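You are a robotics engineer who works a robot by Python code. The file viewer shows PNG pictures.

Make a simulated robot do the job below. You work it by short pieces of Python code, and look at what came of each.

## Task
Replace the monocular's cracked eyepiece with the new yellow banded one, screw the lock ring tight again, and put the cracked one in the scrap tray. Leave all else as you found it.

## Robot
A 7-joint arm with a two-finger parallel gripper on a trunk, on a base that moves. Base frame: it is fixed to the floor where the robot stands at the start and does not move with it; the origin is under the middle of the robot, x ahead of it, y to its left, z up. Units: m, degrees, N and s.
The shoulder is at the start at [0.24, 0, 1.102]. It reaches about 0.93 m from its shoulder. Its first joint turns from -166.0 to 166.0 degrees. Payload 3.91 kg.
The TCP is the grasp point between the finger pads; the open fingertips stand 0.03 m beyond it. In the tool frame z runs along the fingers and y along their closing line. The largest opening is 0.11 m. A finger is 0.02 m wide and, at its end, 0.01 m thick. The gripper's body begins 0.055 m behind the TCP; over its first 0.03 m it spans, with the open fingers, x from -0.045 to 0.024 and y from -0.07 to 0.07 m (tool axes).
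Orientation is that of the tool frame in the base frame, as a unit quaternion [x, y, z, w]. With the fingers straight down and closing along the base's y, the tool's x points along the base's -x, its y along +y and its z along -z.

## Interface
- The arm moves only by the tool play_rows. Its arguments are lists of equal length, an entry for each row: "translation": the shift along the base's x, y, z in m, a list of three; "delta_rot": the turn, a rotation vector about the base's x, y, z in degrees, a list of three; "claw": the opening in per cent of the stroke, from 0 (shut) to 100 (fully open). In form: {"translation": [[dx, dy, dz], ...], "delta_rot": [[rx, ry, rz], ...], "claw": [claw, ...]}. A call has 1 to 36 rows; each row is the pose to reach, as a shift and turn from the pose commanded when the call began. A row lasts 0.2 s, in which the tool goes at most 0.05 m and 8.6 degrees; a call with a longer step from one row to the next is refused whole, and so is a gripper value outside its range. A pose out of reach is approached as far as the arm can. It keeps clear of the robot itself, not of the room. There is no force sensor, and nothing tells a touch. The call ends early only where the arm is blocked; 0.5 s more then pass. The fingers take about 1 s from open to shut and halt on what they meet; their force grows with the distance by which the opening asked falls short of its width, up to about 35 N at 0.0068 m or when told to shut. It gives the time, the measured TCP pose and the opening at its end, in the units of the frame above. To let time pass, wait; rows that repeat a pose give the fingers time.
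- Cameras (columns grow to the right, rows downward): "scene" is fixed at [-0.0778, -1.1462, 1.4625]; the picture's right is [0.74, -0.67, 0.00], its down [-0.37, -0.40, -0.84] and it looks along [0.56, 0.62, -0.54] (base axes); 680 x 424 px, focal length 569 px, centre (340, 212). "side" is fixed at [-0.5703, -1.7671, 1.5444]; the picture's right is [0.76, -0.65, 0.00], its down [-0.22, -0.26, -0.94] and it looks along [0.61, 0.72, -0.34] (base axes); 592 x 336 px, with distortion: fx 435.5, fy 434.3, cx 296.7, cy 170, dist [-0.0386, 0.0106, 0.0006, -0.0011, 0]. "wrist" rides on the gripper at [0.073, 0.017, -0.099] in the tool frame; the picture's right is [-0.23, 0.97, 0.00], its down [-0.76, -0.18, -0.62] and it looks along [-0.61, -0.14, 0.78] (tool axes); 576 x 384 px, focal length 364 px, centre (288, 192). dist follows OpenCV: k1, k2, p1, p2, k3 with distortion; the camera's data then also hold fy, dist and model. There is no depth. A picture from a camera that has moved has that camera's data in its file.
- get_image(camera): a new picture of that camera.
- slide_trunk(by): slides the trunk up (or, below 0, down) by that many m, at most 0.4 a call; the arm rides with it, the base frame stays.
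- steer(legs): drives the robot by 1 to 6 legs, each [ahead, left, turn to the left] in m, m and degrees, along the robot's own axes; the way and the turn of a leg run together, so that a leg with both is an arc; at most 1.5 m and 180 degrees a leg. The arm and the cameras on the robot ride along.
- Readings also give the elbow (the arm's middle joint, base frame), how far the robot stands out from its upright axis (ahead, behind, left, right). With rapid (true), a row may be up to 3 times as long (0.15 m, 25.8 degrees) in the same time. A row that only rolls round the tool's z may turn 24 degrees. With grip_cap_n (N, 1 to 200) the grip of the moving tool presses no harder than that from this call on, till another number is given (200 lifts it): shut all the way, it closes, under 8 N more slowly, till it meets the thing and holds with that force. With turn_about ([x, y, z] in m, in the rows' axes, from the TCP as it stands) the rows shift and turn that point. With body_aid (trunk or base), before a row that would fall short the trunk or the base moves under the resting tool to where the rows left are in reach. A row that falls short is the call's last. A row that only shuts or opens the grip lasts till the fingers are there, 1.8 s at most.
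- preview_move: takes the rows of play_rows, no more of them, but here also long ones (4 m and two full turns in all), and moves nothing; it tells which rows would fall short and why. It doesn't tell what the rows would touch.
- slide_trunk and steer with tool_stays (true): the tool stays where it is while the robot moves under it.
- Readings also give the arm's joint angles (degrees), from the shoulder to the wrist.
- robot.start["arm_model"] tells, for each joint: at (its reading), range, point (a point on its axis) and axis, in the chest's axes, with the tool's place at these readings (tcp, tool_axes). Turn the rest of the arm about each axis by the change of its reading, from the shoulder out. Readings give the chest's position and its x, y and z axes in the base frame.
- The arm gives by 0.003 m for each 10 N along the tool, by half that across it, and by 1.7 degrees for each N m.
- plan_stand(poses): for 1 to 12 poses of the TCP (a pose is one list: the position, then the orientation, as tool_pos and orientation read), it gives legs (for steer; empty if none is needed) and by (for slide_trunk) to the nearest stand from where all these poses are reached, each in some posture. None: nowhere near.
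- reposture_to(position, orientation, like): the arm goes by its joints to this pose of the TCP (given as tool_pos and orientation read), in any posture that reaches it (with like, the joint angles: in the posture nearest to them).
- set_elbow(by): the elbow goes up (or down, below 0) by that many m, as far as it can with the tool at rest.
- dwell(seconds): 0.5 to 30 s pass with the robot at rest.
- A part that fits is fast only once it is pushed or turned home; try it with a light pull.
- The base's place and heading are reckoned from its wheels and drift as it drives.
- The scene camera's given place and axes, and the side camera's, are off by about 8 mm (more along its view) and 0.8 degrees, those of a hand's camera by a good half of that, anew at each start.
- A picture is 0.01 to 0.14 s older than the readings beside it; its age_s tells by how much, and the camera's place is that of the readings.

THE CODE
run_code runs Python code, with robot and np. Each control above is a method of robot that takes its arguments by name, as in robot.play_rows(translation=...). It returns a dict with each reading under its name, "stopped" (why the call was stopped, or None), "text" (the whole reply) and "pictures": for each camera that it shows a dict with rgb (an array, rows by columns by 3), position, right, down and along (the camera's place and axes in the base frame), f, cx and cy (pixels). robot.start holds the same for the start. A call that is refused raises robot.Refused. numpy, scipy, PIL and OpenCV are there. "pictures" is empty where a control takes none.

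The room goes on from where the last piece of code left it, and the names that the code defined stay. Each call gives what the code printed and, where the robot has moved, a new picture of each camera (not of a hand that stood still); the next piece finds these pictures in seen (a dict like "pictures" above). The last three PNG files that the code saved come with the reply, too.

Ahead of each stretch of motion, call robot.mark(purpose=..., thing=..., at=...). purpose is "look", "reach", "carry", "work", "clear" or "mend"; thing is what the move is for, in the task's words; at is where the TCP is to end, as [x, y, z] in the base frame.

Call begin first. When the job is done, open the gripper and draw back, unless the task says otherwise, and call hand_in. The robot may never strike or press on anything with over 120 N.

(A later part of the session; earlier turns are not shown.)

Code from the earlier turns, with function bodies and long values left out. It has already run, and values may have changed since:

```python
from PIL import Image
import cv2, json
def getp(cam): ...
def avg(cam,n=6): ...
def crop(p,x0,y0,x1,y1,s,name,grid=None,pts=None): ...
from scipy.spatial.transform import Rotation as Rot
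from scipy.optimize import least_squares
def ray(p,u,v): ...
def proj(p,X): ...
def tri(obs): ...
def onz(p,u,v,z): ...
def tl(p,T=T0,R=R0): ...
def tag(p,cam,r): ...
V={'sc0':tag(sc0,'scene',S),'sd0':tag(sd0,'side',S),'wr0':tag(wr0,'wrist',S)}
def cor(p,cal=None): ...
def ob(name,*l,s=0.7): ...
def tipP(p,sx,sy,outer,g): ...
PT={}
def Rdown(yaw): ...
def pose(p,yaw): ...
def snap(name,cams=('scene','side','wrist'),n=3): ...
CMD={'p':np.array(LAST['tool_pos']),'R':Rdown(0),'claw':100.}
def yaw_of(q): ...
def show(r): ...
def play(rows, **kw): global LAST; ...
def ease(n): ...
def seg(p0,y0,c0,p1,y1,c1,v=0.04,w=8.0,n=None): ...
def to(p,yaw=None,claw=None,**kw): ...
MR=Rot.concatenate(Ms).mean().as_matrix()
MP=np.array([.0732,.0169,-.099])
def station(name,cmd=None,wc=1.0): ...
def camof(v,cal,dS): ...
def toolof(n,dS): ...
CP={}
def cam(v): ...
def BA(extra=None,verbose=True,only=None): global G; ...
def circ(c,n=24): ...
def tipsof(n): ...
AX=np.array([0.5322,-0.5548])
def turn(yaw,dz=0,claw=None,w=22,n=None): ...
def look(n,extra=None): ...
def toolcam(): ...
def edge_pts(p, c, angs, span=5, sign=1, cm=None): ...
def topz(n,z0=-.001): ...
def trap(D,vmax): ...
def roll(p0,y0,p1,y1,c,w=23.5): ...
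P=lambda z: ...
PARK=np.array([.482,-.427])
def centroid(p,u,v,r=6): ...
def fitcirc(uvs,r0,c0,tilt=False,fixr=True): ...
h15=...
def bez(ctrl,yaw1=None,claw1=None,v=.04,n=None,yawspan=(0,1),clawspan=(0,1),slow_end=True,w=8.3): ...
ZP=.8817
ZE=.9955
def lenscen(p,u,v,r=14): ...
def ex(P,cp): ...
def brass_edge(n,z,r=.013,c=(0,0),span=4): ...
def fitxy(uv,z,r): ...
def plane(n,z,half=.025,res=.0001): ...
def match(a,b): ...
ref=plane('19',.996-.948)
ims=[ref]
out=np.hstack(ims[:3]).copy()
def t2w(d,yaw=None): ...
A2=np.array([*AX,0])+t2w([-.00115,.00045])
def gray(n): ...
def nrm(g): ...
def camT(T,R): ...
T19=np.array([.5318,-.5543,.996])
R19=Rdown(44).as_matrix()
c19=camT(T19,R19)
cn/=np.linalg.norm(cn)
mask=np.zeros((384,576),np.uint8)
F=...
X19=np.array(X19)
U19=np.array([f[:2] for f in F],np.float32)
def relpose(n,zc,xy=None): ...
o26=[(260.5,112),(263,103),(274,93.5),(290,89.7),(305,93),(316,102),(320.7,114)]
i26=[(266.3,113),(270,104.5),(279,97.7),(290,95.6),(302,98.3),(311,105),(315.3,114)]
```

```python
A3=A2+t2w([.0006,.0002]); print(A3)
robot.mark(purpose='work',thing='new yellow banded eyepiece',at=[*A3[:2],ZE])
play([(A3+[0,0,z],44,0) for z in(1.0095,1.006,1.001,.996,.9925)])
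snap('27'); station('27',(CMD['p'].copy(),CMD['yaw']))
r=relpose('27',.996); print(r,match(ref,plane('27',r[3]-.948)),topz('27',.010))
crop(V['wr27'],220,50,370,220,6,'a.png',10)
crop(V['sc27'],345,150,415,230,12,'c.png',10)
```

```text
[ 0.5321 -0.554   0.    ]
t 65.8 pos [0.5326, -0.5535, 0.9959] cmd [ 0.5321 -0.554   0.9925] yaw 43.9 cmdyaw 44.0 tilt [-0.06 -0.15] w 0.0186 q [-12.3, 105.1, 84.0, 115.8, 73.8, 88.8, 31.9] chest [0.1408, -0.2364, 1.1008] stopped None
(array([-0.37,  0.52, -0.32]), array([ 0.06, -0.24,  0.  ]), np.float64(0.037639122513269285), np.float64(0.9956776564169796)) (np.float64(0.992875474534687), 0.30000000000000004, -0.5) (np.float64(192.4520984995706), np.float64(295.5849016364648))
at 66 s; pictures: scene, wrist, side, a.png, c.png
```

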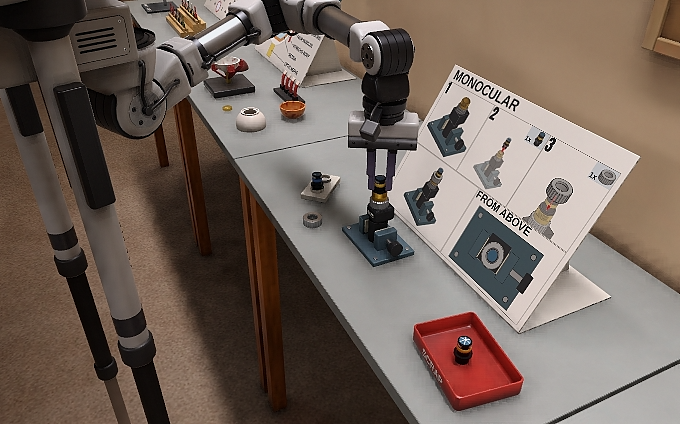

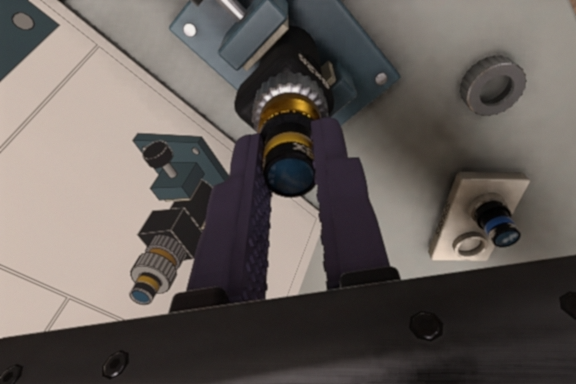

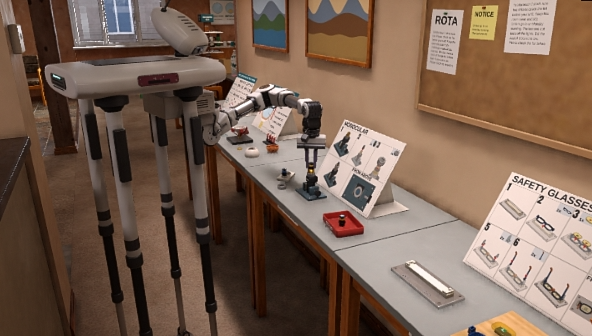

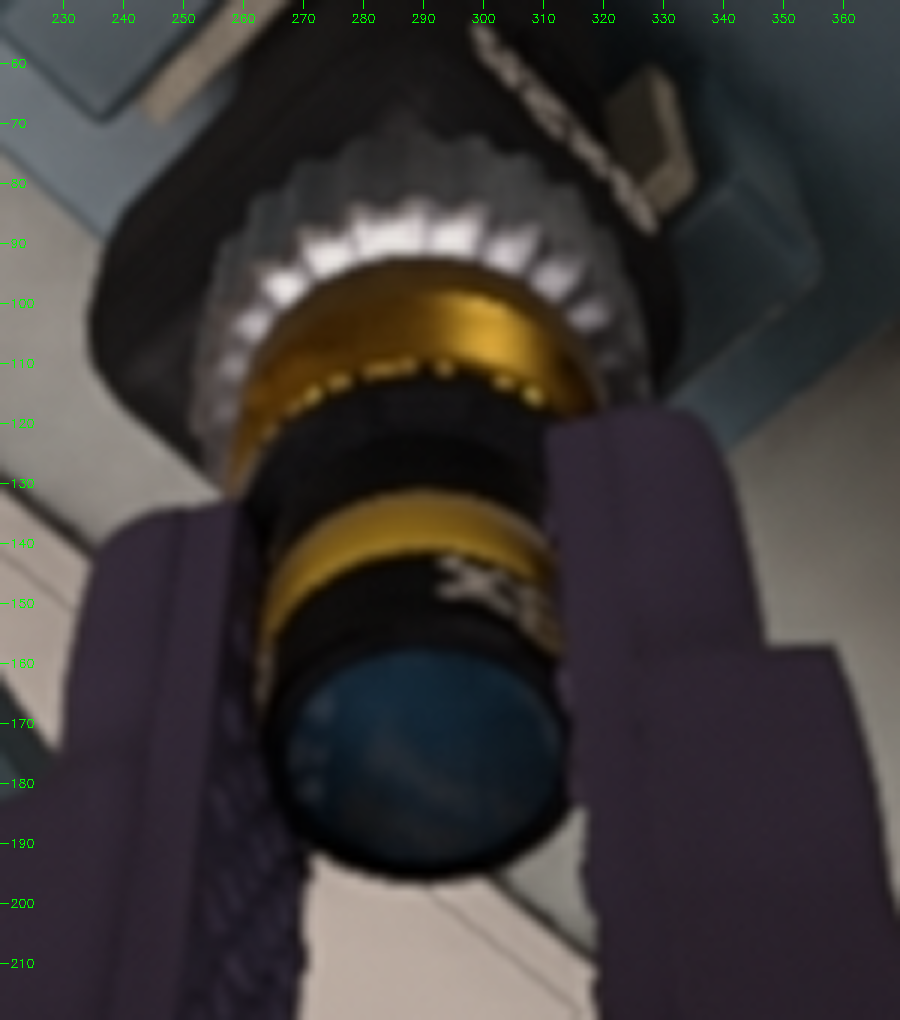

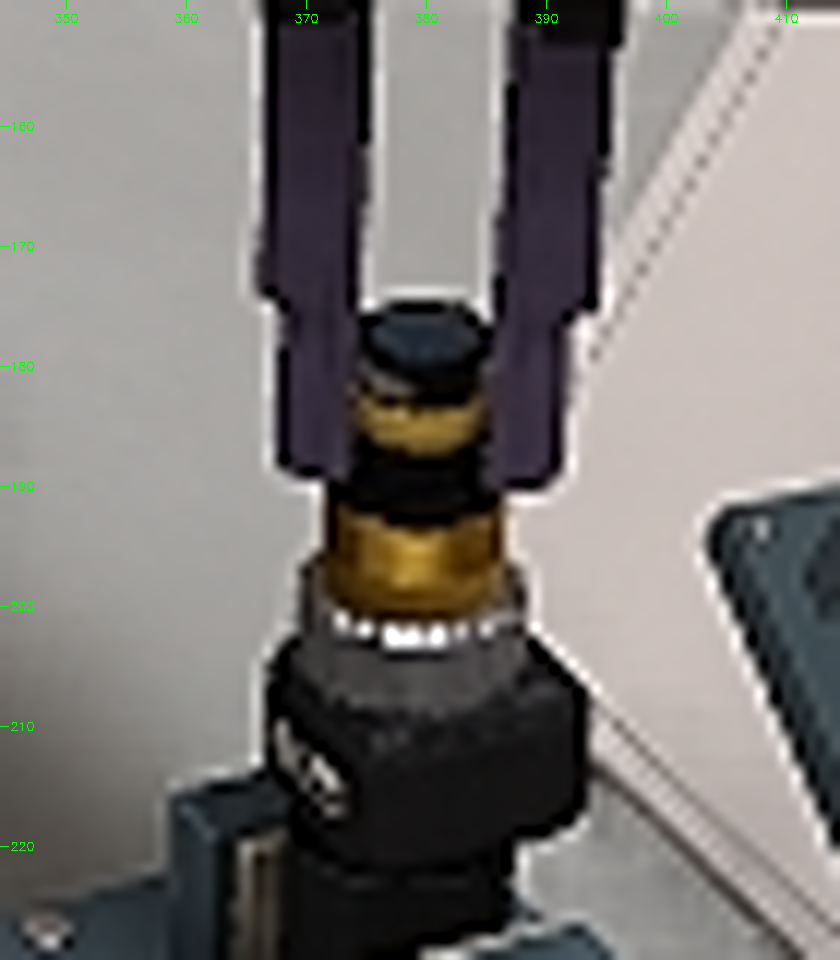

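```python
robot.mark(purpose='clear',thing='new yellow banded eyepiece',at=[*AX,1.03])
play([(A3+[0,0,.9948],44,0),(A3+[0,0,.9948],44,36)])
snap('28'); print(topz('28',.010), relpose('28',.996))
robot.mark(purpose='reach',thing='lock ring',at=[*PARK,ZP])
rows=bez([[*A3[:2],1.075],[.52,-.523,1.085],[*PARK,1.04],[*PARK,.99],[*PARK,.897]],claw1=48,clawspan=(.3,.7),v=.047)
for r_ in rows: print(r_[0])
play(rows)
snap('29'); station('29',(CMD['p'].copy(),CMD['yaw']))
crop(V['wr29'],190,20,400,210,5,'a.png',10)
crop(V['sc29'],345,150,415,230,12,'c.png',10,proj(cam('sc20'),circ(CP['top'])))
```

```text
t 66.5 pos [0.5325, -0.5541, 0.9951] cmd [ 0.5321 -0.554   0.9948] yaw 43.9 cmdyaw 44.0 tilt [-0.06 -0.15] w 0.039 q [-12.3, 105.1, 84.1, 115.9, 73.8, 88.7, 31.8] chest [0.1412, -0.2367, 1.1005] stopped None
(np.float64(194.33558151578274), np.float64(295.90729666507366)) (array([-0.27,  0.67, -1.63]), array([ 0.07, -0.11, -0.05]), np.float64(0.06888083389495137), np.float64(0.9943720549476969))
[ 0.532  -0.5537  1.0053]
[ 0.5309 -0.5508  1.0272]
[ 0.5245 -0.5345  1.053 ]
[ 0.5105 -0.499   1.0546]
[ 0.4969 -0.4647  1.0332]
[ 0.4875 -0.4408  0.999 ]
[ 0.4832 -0.4301  0.9616]
[ 0.4821 -0.4274  0.9297]
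[ 0.482  -0.427   0.9075]
[ 0.482 -0.427  0.897]
t 69.0 pos [0.4816, -0.4255, 0.8975] cmd [ 0.482 -0.427  0.897] yaw 43.8 cmdyaw 44.0 tilt [-0.19  0.17] w 0.0525 q [-32.2, 97.2, 92.6, 141.2, 87.8, 82.7, 27.3] chest [0.1402, -0.2363, 1.1037] stopped None
at 69 s; pictures: scene, wrist, side, a.png, c.png
```

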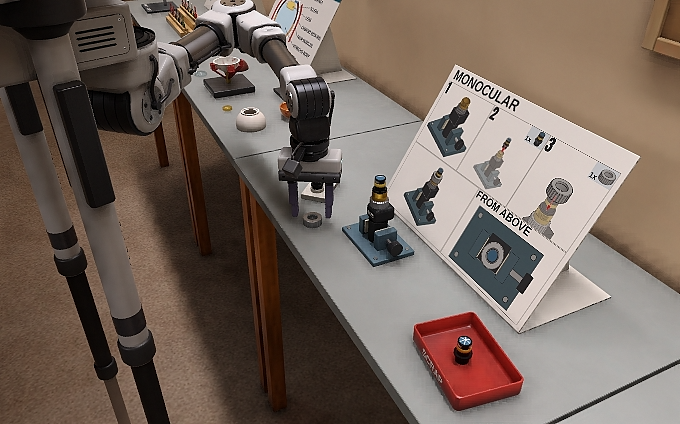

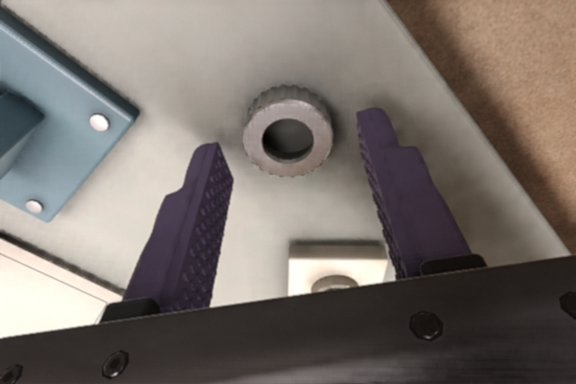

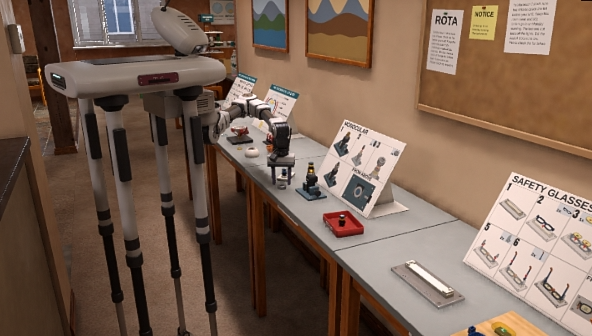

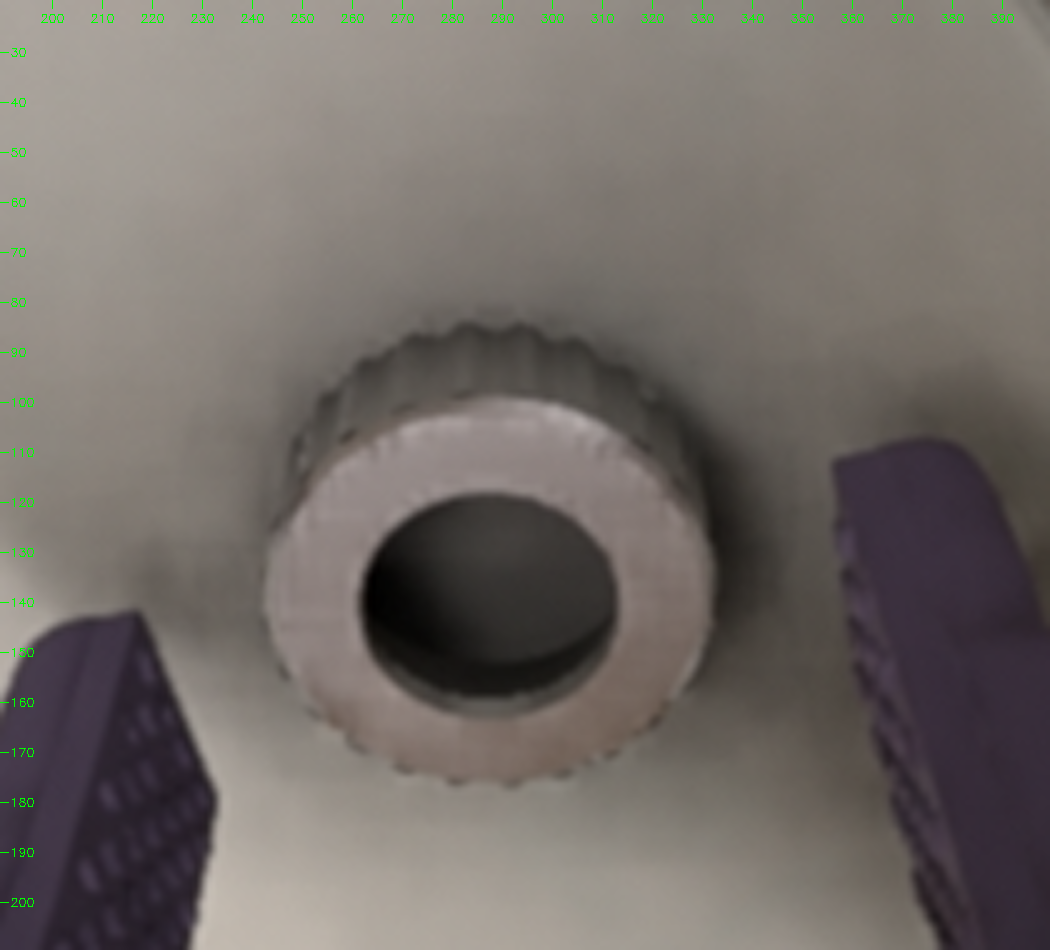

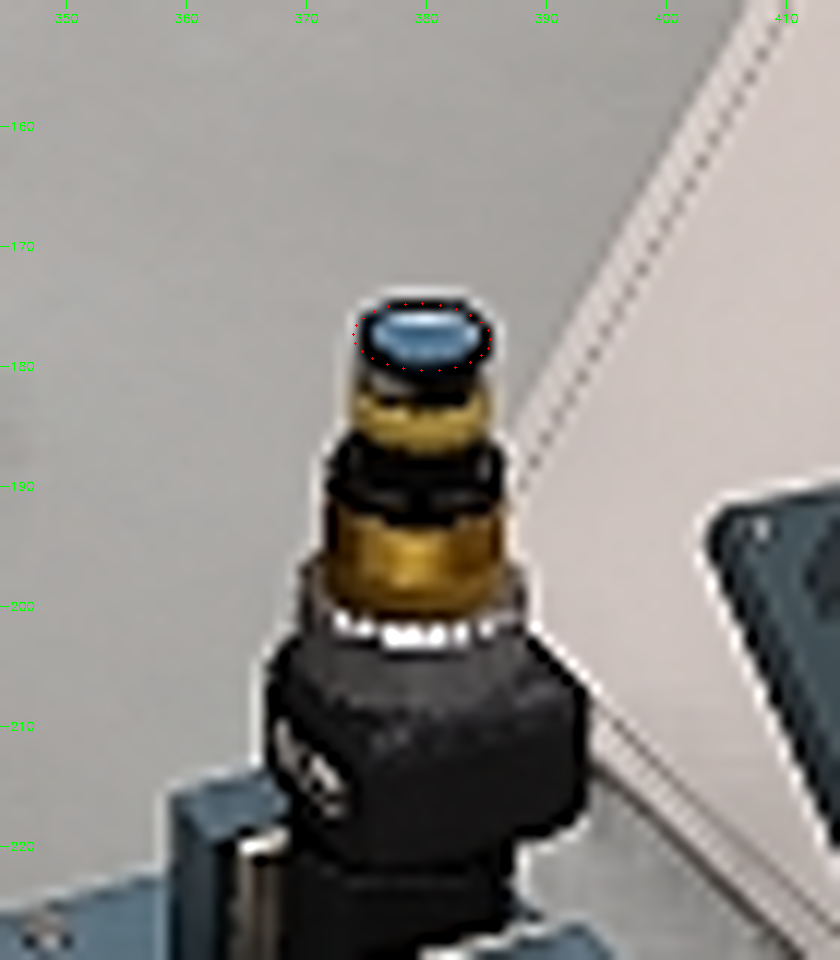

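```python
def hole(n,z,c=(0,0),angs=np.arange(-80,111,10)):
    return edge_pts(V['wr'+n],np.array([*c,z,.0106]),angs,4)
for n,z in(('4',.0165),('5',.0165),('6',.0165),('8',.0173),('9',.0173),('14',.0172),('15',.019),('16',.019),('17',.018)):
    print(n,fitxy(hole(n,z,angs=np.arange(-40,71,10)),z,.0106))
for z in(.0325,.0333,.034): print('29',z,fitxy(hole('29',z,(0,-.001)),z,.0106),fitxy(hole('29',z,(0,-.001),np.arange(-40,71,10)),z,.0106))
print(fitcirc([np.vstack([hole('29',.0333,(0,-.001)),[(287,163),(273,159),(303,158)]])],[.0106],[0,0,.033]))
print(fitcirc([np.vstack([hole('17',.018),[(291,186.5),(275,182.5),(307,182)]])],[.0106],[0,0,.018]))
```

```text
4 (array([-0.69,  0.17]), np.float64(0.48))
5 (array([-0.82, -0.3 ]), np.float64(0.02))
6 (array([-0.79, -0.35]), np.float64(0.04))
8 (array([-0.7 , -0.17]), np.float64(0.04))
9 (array([-0.66, -0.19]), np.float64(0.07))
14 (array([-0.73, -0.39]), np.float64(0.03))
15 (array([-0.5 ,  0.48]), np.float64(0.52))
16 (array([-0.41, -0.17]), np.float64(0.04))
17 (array([-0.47, -0.05]), np.float64(0.03))
29 0.0325 (array([ 0.66, -1.12]), np.float64(0.13)) (array([ 0.67, -1.11]), np.float64(0.05))
29 0.0333 (array([ 0.27, -1.22]), np.float64(0.1)) (array([ 0.28, -1.21]), np.float64(0.04))
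29 0.034 (array([-0.07, -1.31]), np.float64(0.07)) (array([-0.06, -1.31]), np.float64(0.04))
(array([-0.862 , -1.4859, 35.5969]), array([0., 0.]), array([10.6]), np.float64(0.11199675783728463))
(array([-1.1034, -0.241 , 19.1247]), array([0., 0.]), array([10.6]), np.float64(0.11735730737246113))
at 69 s; pictures: none, as the robot has not moved
```

```python
PK=np.array([*PARK,0])+t2w([.0004,-.0001])
play([(PK+[0,0,.888],44,47),(PK+[0,0,.8820],44,46),(PK+[0,0,.8820],44,0)])
snap('30'); station('30',(CMD['p'].copy(),CMD['yaw']))
print(fitxy(hole('30',.018,angs=np.arange(-40,71,10)),.018,.0106))
crop(V['wr30'],190,20,400,210,5,'a.png',10)
```

```text
t 70.4 pos [0.4814, -0.426, 0.8834] cmd [ 0.4818 -0.4273  0.882 ] yaw 44.0 cmdyaw 44.0 tilt [-0.04  0.11] w 0.0348 q [-31.8, 96.3, 95.3, 141.2, 90.3, 81.8, 26.9] chest [0.1403, -0.2363, 1.1037] stopped None
(array([ 0.34, -0.16]), np.float64(0.05))
at 70 s; pictures: scene, wrist, side, a.png
```

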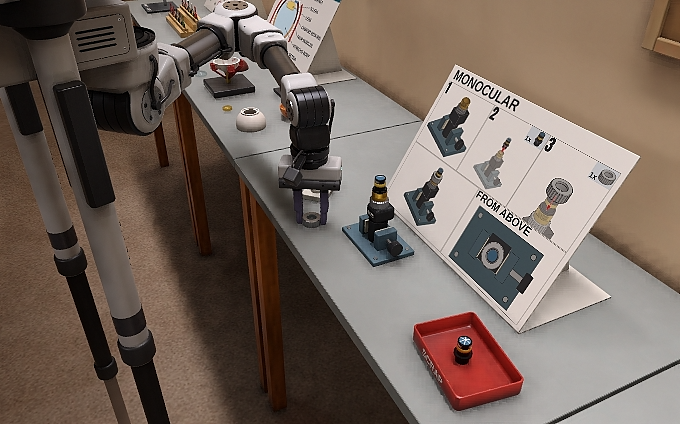

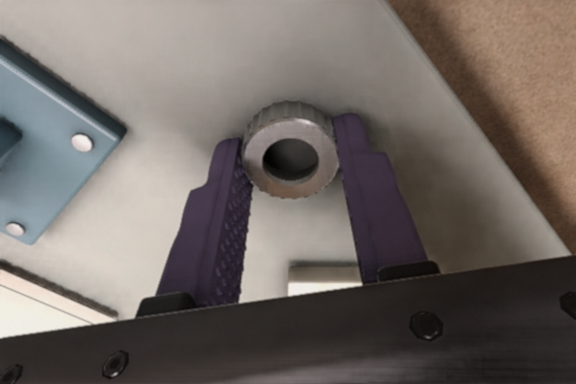

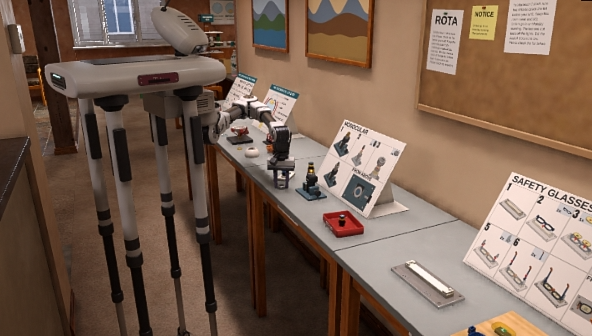

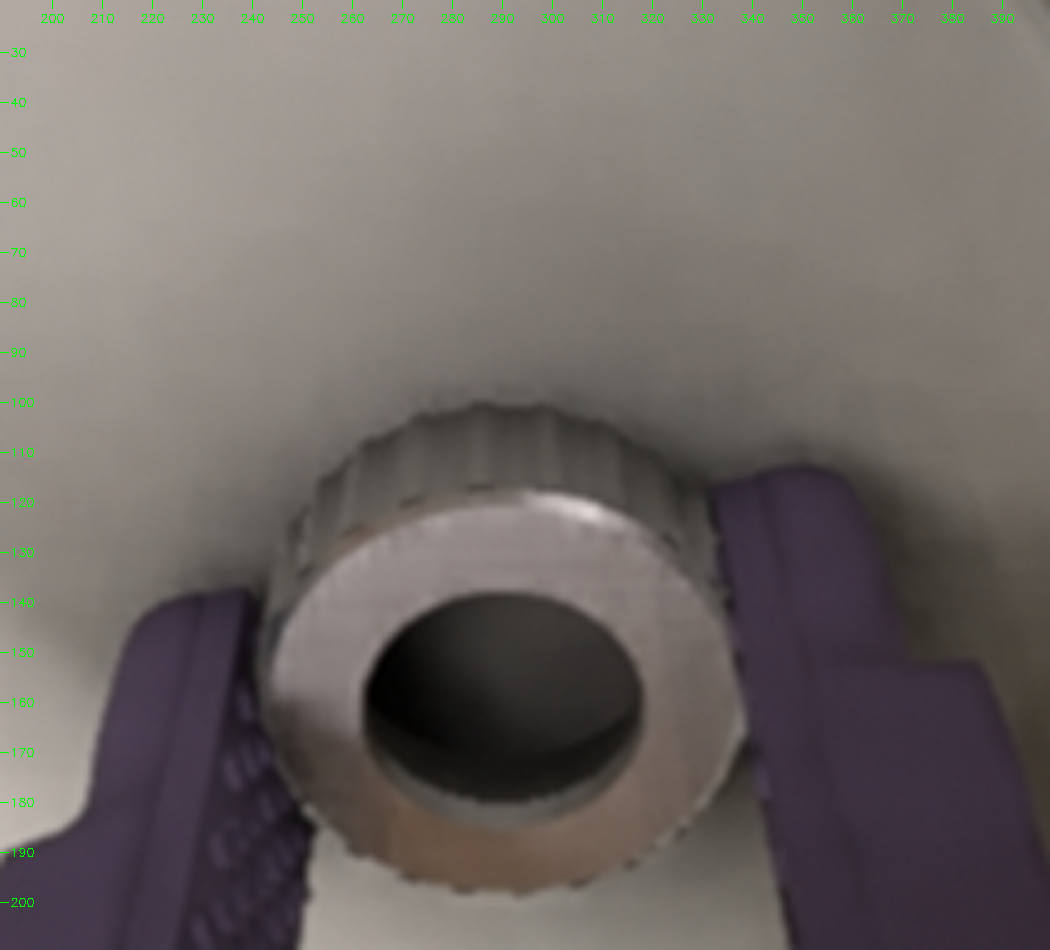

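```python
robot.mark(purpose='carry',thing='lock ring',at=[*AX,.9885])
ctrl=[[*PK[:2],1.0],[*PK[:2],1.065],[*AX,1.07],[*AX,1.045],[*AX,1.0245]]
try:
    rows=bez(ctrl,yaw1=236,yawspan=(.2,.95),w=22,v=.04); print(len(rows))
    play(rows)
except robot.Refused as e:
    print('refused',e)
```

```text
12
refused row 3 steps farther than a row can; nothing moved
at 70 s; pictures: scene, wrist, side
```

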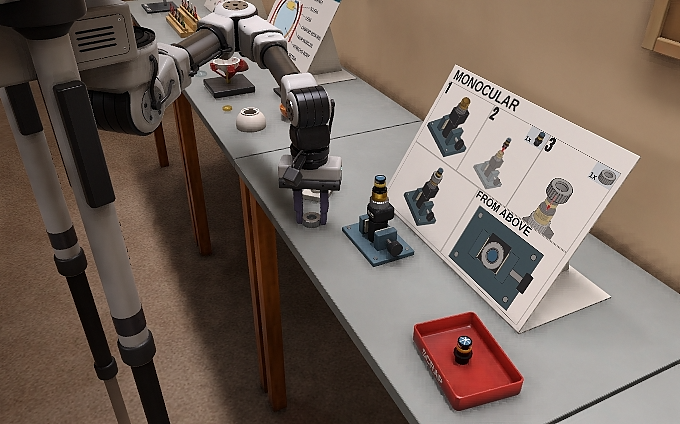

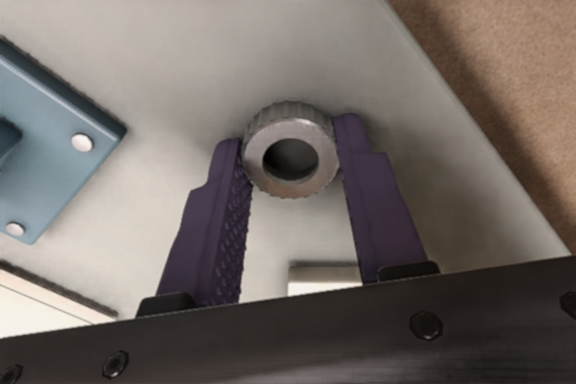

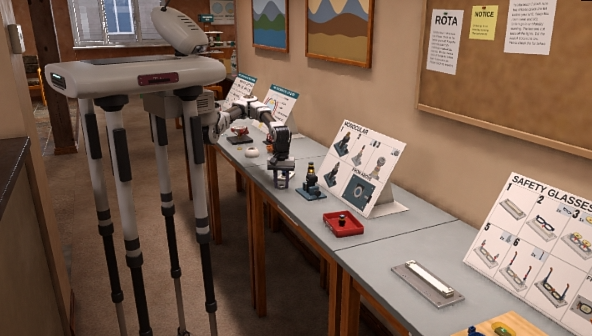

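```python
rows=bez(ctrl,yaw1=236,yawspan=(.04,1),w=8.5,v=.04,slow_end=False); print(len(rows))
ok=True
for p,y,c in rows:
    cp=p+Rdown(y).apply([.085,.02,-.099]); d=np.linalg.norm(cp[:2]-AX); gap=cp[2]-.03-.986
    dr=np.linalg.norm(p[:2]-AX); gr=p[2]-.033-.986
    if (d<.07 and gap<.015) or (.001<dr<.05 and gr<.008): ok=False; print('close',p,y,d,gap,dr,gr)
if ok:
    play(rows)
    snap('31'); station('31',(CMD['p'].copy(),CMD['yaw']))
    crop(V['wr31'],190,20,400,210,5,'a.png',10)
    crop(V['sc31'],345,140,415,220,12,'c.png',10)
```

```text
24
t 75.7 pos [0.5311, -0.5543, 1.0242] cmd [ 0.5322 -0.5548  1.0245] yaw -123.8 cmdyaw 236.0 tilt [-0.05 -0.16] w 0.0348 q [-12.9, 111.3, 83.7, 114.4, 68.1, 86.9, -158.1] chest [0.1403, -0.2362, 1.1037] stopped None
at 76 s; pictures: scene, wrist, side, a.png, c.png
```

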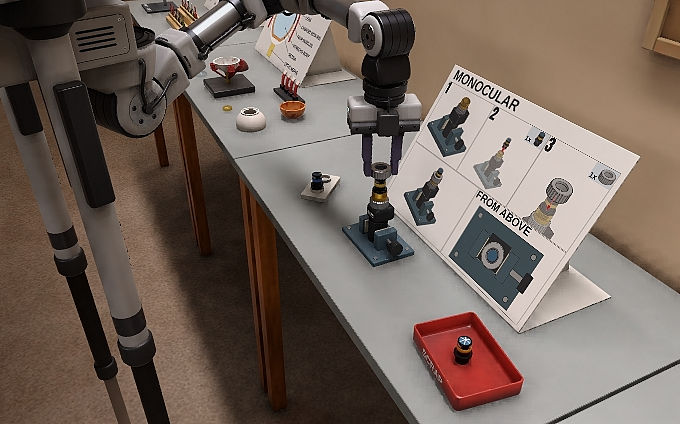

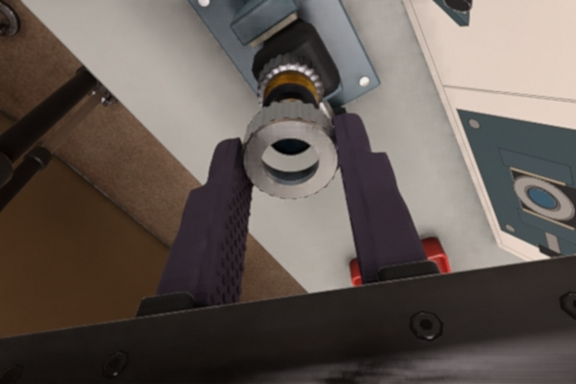

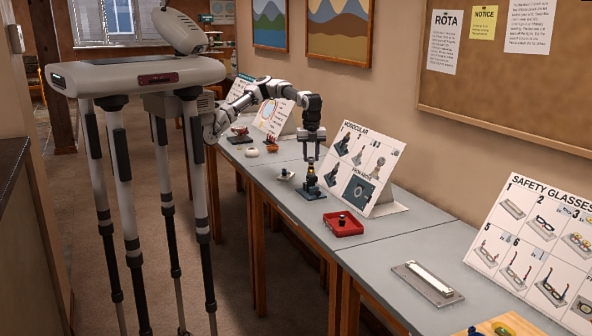

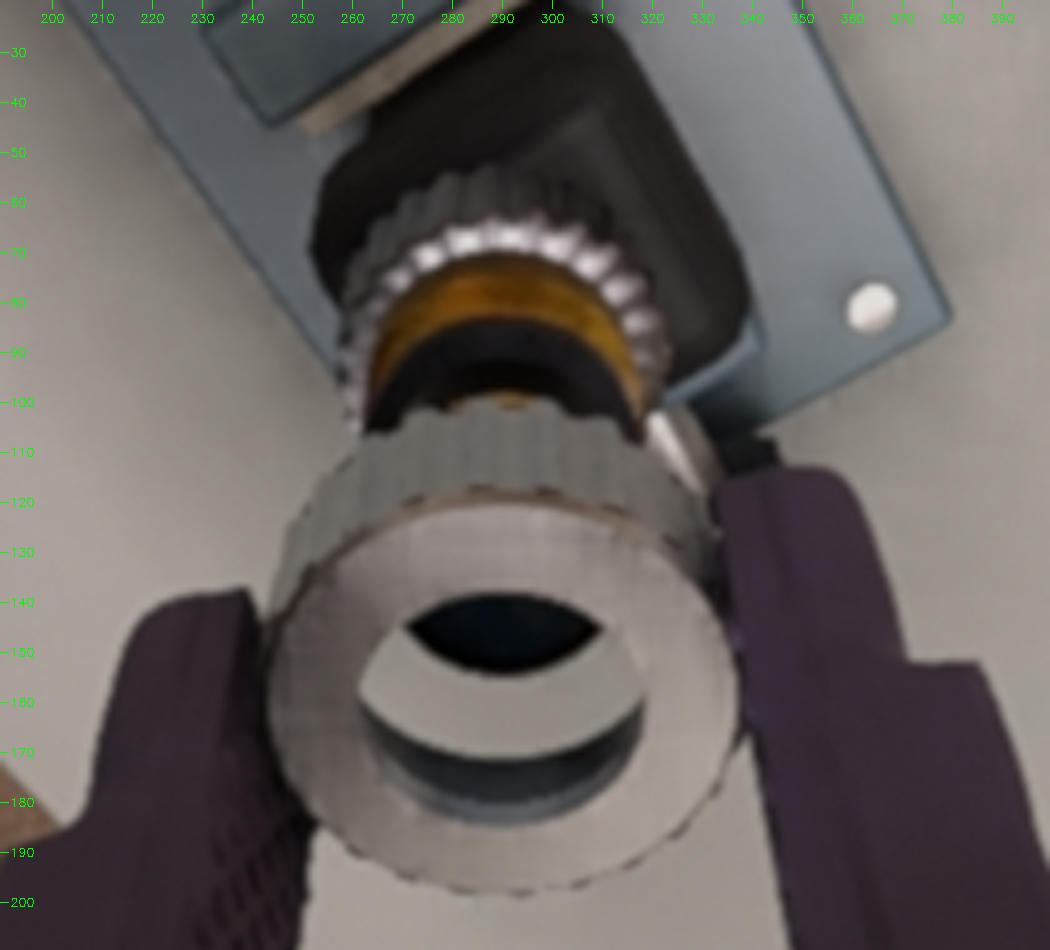

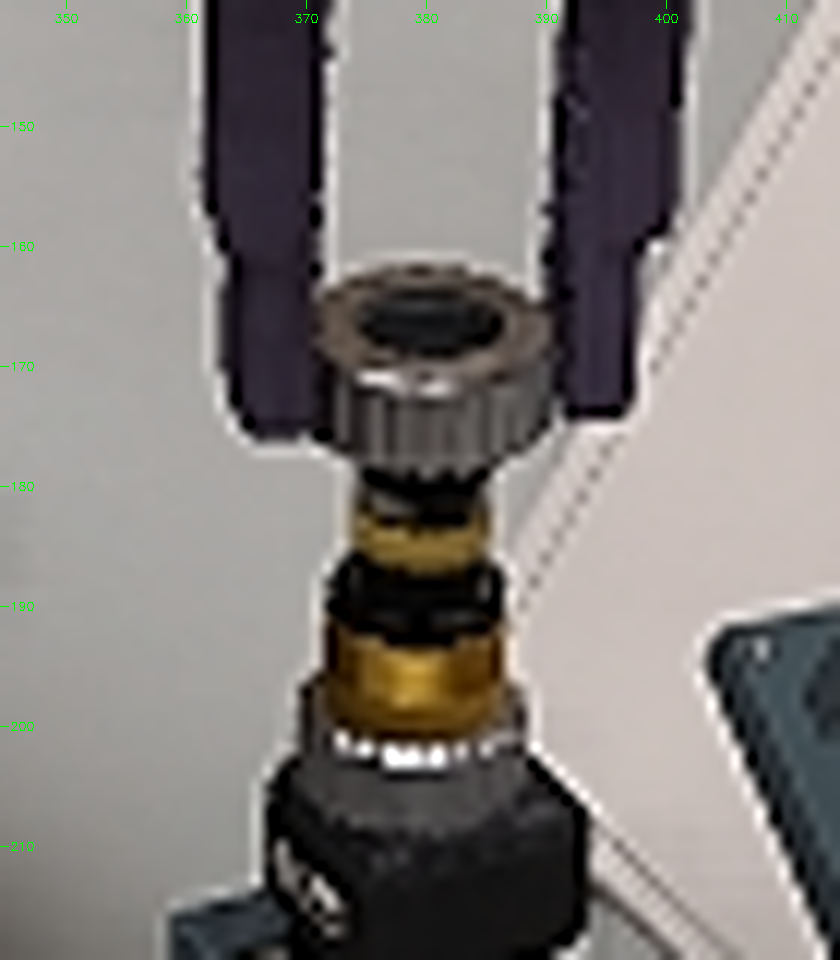

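```python
e=edge_pts(V['wr31'],np.array([0,0,.0386,.0096]),np.arange(150,236,8),4)
for z in(.038,.0386,.0392): print('top',z,fitxy(e,z,.0097))
h31=[(261,158),(265,148),(276,140.7),(290,138),(304,140.7),(315,148.5),(318.7,158),(317,168),(307,180),(290,184.7),(273,180.5),(263,169)]
for z in(.0185,.019,.0195): 
    print('hole',z,fitxy(h31,z,.0107),'15:',fitxy(h15,z,.0107))
e=edge_pts(V['wr15'],np.array([0,0,.042,.0096]),np.arange(160,226,8),4); print('15 top',fitxy(e,.0418,.0097))
for n,z in (('6',.0005),('9',.001),('12',.0016),('14',.0046)):
    e=edge_pts(V['wr'+n],np.array([0,0,z,.0096]),np.arange(120,251,10),5); print(n,fitxy(e,z,.0097))
print(match(plane('6',.9865-.948),plane('31',1.0247-.948)))
```

```text
top 0.038 (array([0.48, 0.07]), np.float64(0.06))
top 0.0386 (array([ 0.09, -0.01]), np.float64(0.06))
top 0.0392 (array([-0.3 , -0.09]), np.float64(0.05))
hole 0.0185 (array([ 0.25, -0.34]), np.float64(0.16)) 15: (array([ 0.07, -0.03]), np.float64(0.16))
hole 0.019 (array([-0.07, -0.41]), np.float64(0.16)) 15: (array([-0.25, -0.1 ]), np.float64(0.16))
hole 0.0195 (array([-0.4 , -0.49]), np.float64(0.16)) 15: (array([-0.58, -0.18]), np.float64(0.16))
15 top (array([-0.2 ,  0.59]), np.float64(0.04))
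6 (array([-1.25, -0.42]), np.float64(0.06))
9 (array([0.3 , 0.03]), np.float64(0.04))
12 (array([ 0.37, -0.02]), np.float64(0.03))
14 (array([-0.04,  0.47]), np.float64(0.18))
(np.float64(0.6963143649084879), -0.30000000000000004, -0.1)
at 76 s; pictures: none, as the robot has not moved
```

```python
A4=np.array([*AX,0])+t2w([.0001,.0002])
play([(A4+[0,0,z],236,0) for z in(1.021,1.014,1.006,.999,.993,.989,.9872)])
look('32'); print(topz('32',.004),fitxy(hole('32',.019,angs=np.arange(-40,71,10)),.019,.0106))
```

```text
t 77.3 pos [0.5317, -0.5538, 0.991] cmd [ 0.5324 -0.5548  0.9872] yaw -124.1 cmdyaw 236.0 tilt [-0.31  0.09] w 0.0342 q [-12.5, 109.3, 87.5, 116.3, 71.7, 83.7, -159.1] chest [0.1399, -0.2361, 1.1039] stopped None
(np.float64(202.83563419371478), np.float64(295.991666585371)) (array([ 0.21, -0.3 ]), np.float64(0.06))
at 77 s; pictures: scene, wrist, side, a.png, c.png
```

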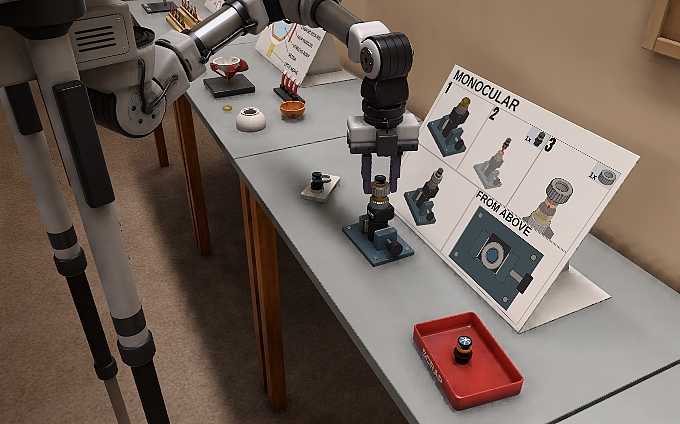

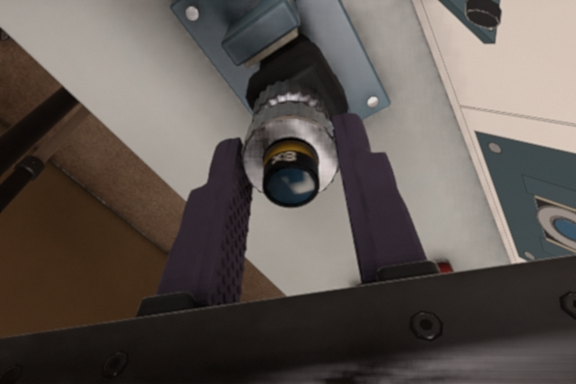

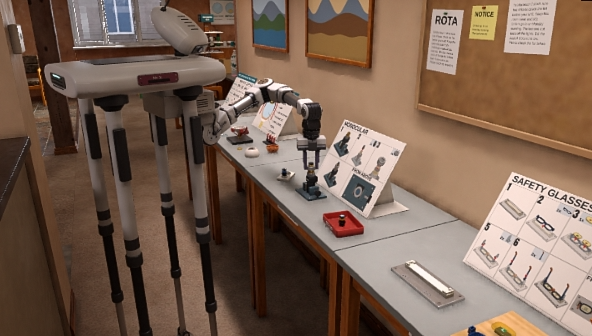

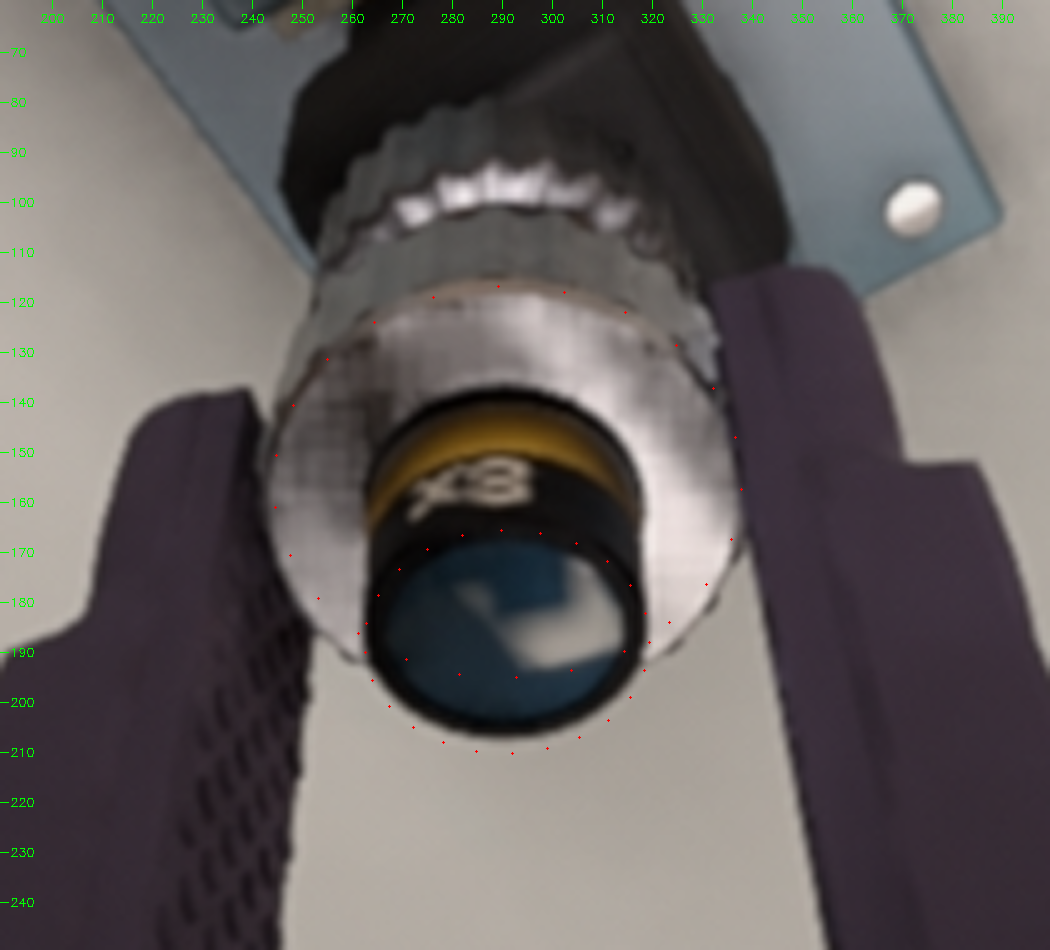

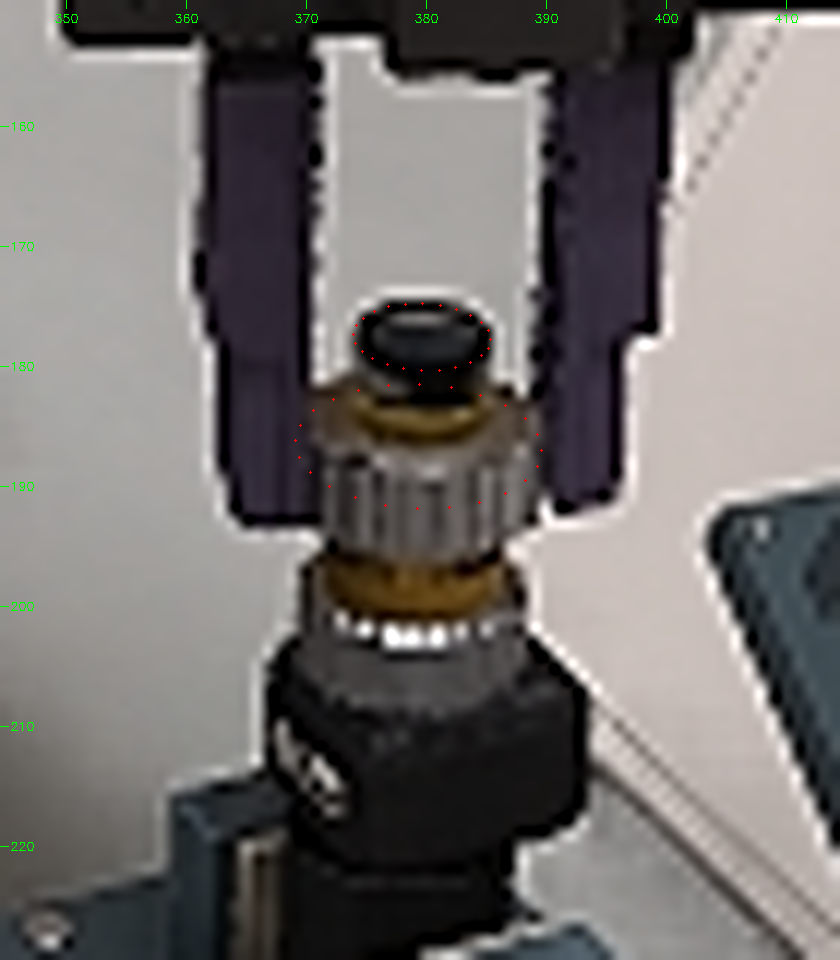

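```python
def fitz(uv,r,xy=(0,0)):
    tc=toolcam(); uv=np.asarray(uv,float); d=tc['along']+np.outer((uv[:,0]-288)/364,tc['right'])+np.outer((uv[:,1]-192)/364,tc['down'])
    def f(x):
        t=(x[0]-tc['position'][2])/d[:,2]; X=tc['position']+d*t[:,None]; return np.linalg.norm(X[:,:2]-[xy[0],x[1]],axis=1)-r
    s=least_squares(f,[.01,0],x_scale=.01,loss='soft_l1',f_scale=.0001); return s.x*1000
def gap(n):
    z=.002
    for it in range(2):
        e=edge_pts(V['wr'+n],np.array([0,0,z,.0096]),np.arange(130,251,8),7); a=fitz(e,.0097); z=a[0]/1000
    zh=.018
    for it in range(2):
        b=fitz(edge_pts(V['wr'+n],np.array([0,0,zh,.0101]),np.arange(-30,61,8),4),.0101); zh=b[0]/1000
    return 'top z %.2f y %.2f | ring z %.2f y %.2f | stick-out %.2f'%(*a,*b,b[0]-a[0])
for n in('4','5','6','7','8','9','10','11','12','13','14','32'): print(n,gap(n))
```

```text
4 top z -1.74 y -0.20 | ring z 16.26 y -0.14 | stick-out 18.01
5 top z -1.37 y -0.39 | ring z 16.03 y -0.12 | stick-out 17.39
6 top z -0.84 y -0.17 | ring z 16.06 y -0.16 | stick-out 16.91
7 top z 0.45 y -0.11 | ring z 17.19 y 0.03 | stick-out 16.74
8 top z 0.97 y -0.01 | ring z 17.00 y -0.00 | stick-out 16.03
9 top z 1.33 y -0.05 | ring z 17.02 y 0.01 | stick-out 15.69
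10 top z 1.07 y -0.27 | ring z 17.35 y -0.14 | stick-out 16.28
11 top z 1.50 y -0.13 | ring z 17.03 y -0.06 | stick-out 15.53
12 top z 2.00 y -0.09 | ring z 17.09 y -0.10 | stick-out 15.09
13 top z 1.46 y -0.26 | ring z 16.97 y -0.15 | stick-out 15.51
14 top z 4.64 y 0.31 | ring z 16.84 y -0.19 | stick-out 12.20
32 top z 4.55 y -0.22 | ring z 20.35 y -0.31 | stick-out 15.80
at 77 s; pictures: none, as the robot has not moved
```

```python
robot.mark(purpose='work',thing='lock ring',at=[*AX,.987])
play(roll(CMD['p'],236,P(.9870),-86,0,w=22))
look('33'); print(gap('33'))
```

```text
t 80.9 pos [0.5318, -0.5549, 0.9897] cmd [ 0.5322 -0.5548  0.987 ] yaw -86.0 cmdyaw -86.0 tilt [0.08 0.08] w 0.0341 q [-10.4, 92.8, 77.8, 116.2, 82.0, 99.6, 159.2] chest [0.1408, -0.2362, 1.1047] stopped None
top z 3.34 y -0.55 | ring z 18.91 y -0.14 | stick-out 15.57
at 81 s; pictures: scene, wrist, side, a.png, c.png
```

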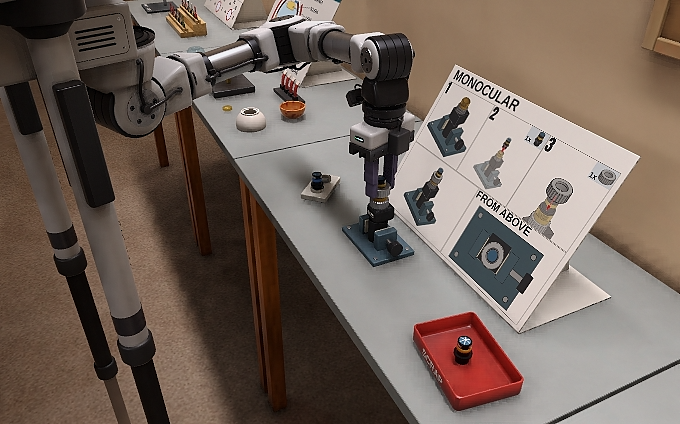

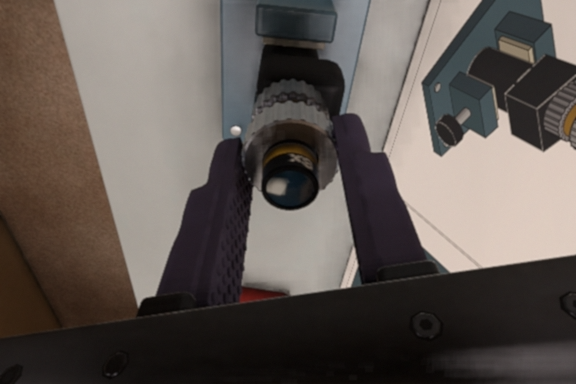

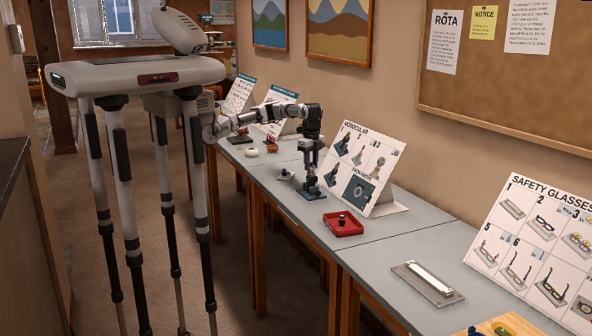

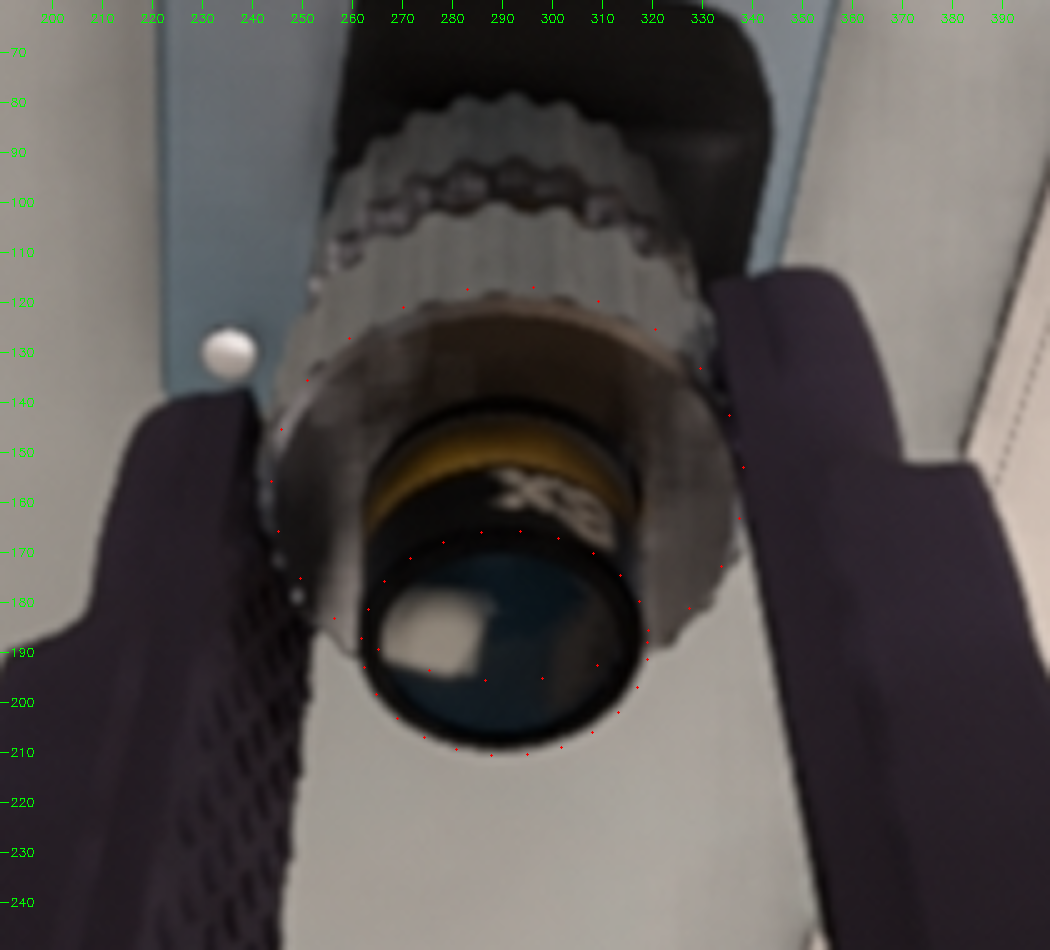

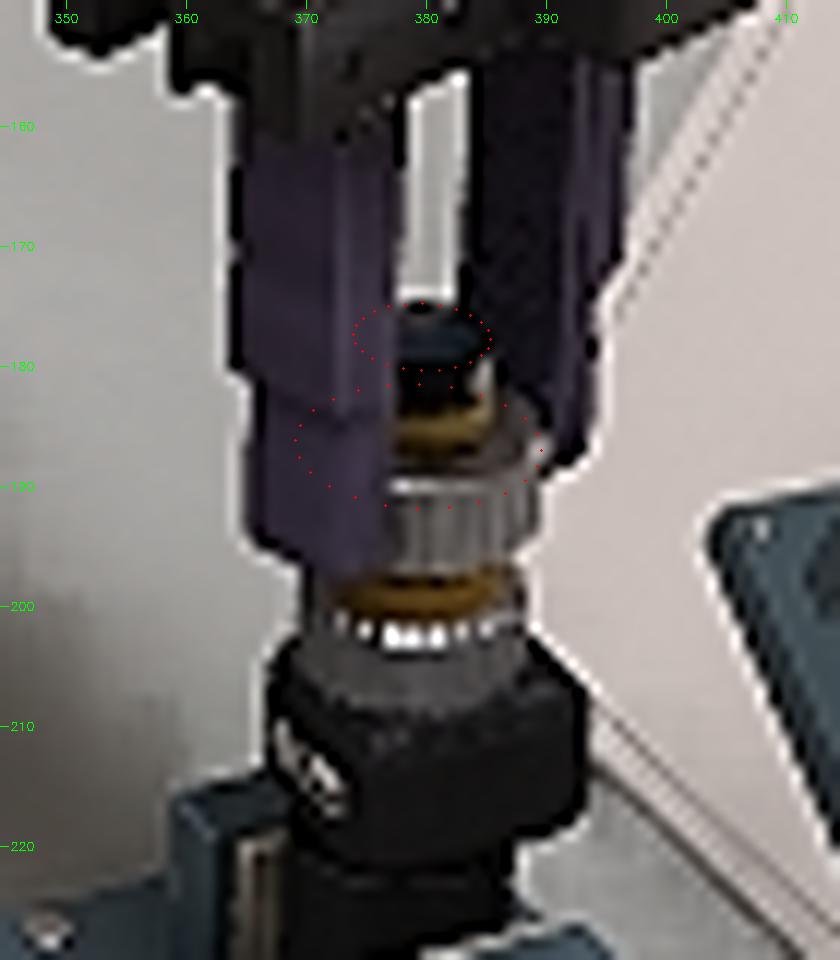

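```python
ims=[]
for n in('4','7','10','13','33'):
    a=V['wr'+n]['rgb'][72:150,268:314]; a=cv2.resize(a,None,fx=6,fy=10,interpolation=cv2.INTER_CUBIC); a=np.clip(a.astype(float)*1.6,0,255).astype(np.uint8)
    cv2.putText(a,n,(5,25),0,.8,(0,255,0),2); ims.append(a)
Image.fromarray(np.hstack(ims)).save('a.png')
ims=[]
for n in('4','7','9','12','32','33'):
    a=V['sc'+n]['rgb'][172:210,366:393]; a=cv2.resize(a,None,fx=9,fy=14,interpolation=cv2.INTER_NEAREST); a=np.clip(a.astype(float)*1.4,0,255).astype(np.uint8)
    cv2.putText(a,n,(5,25),0,.8,(0,255,0),2); ims.append(a)
Image.fromarray(np.hstack(ims)).save('b.png')
```

```text
at 81 s; pictures: a.png, b.png
```

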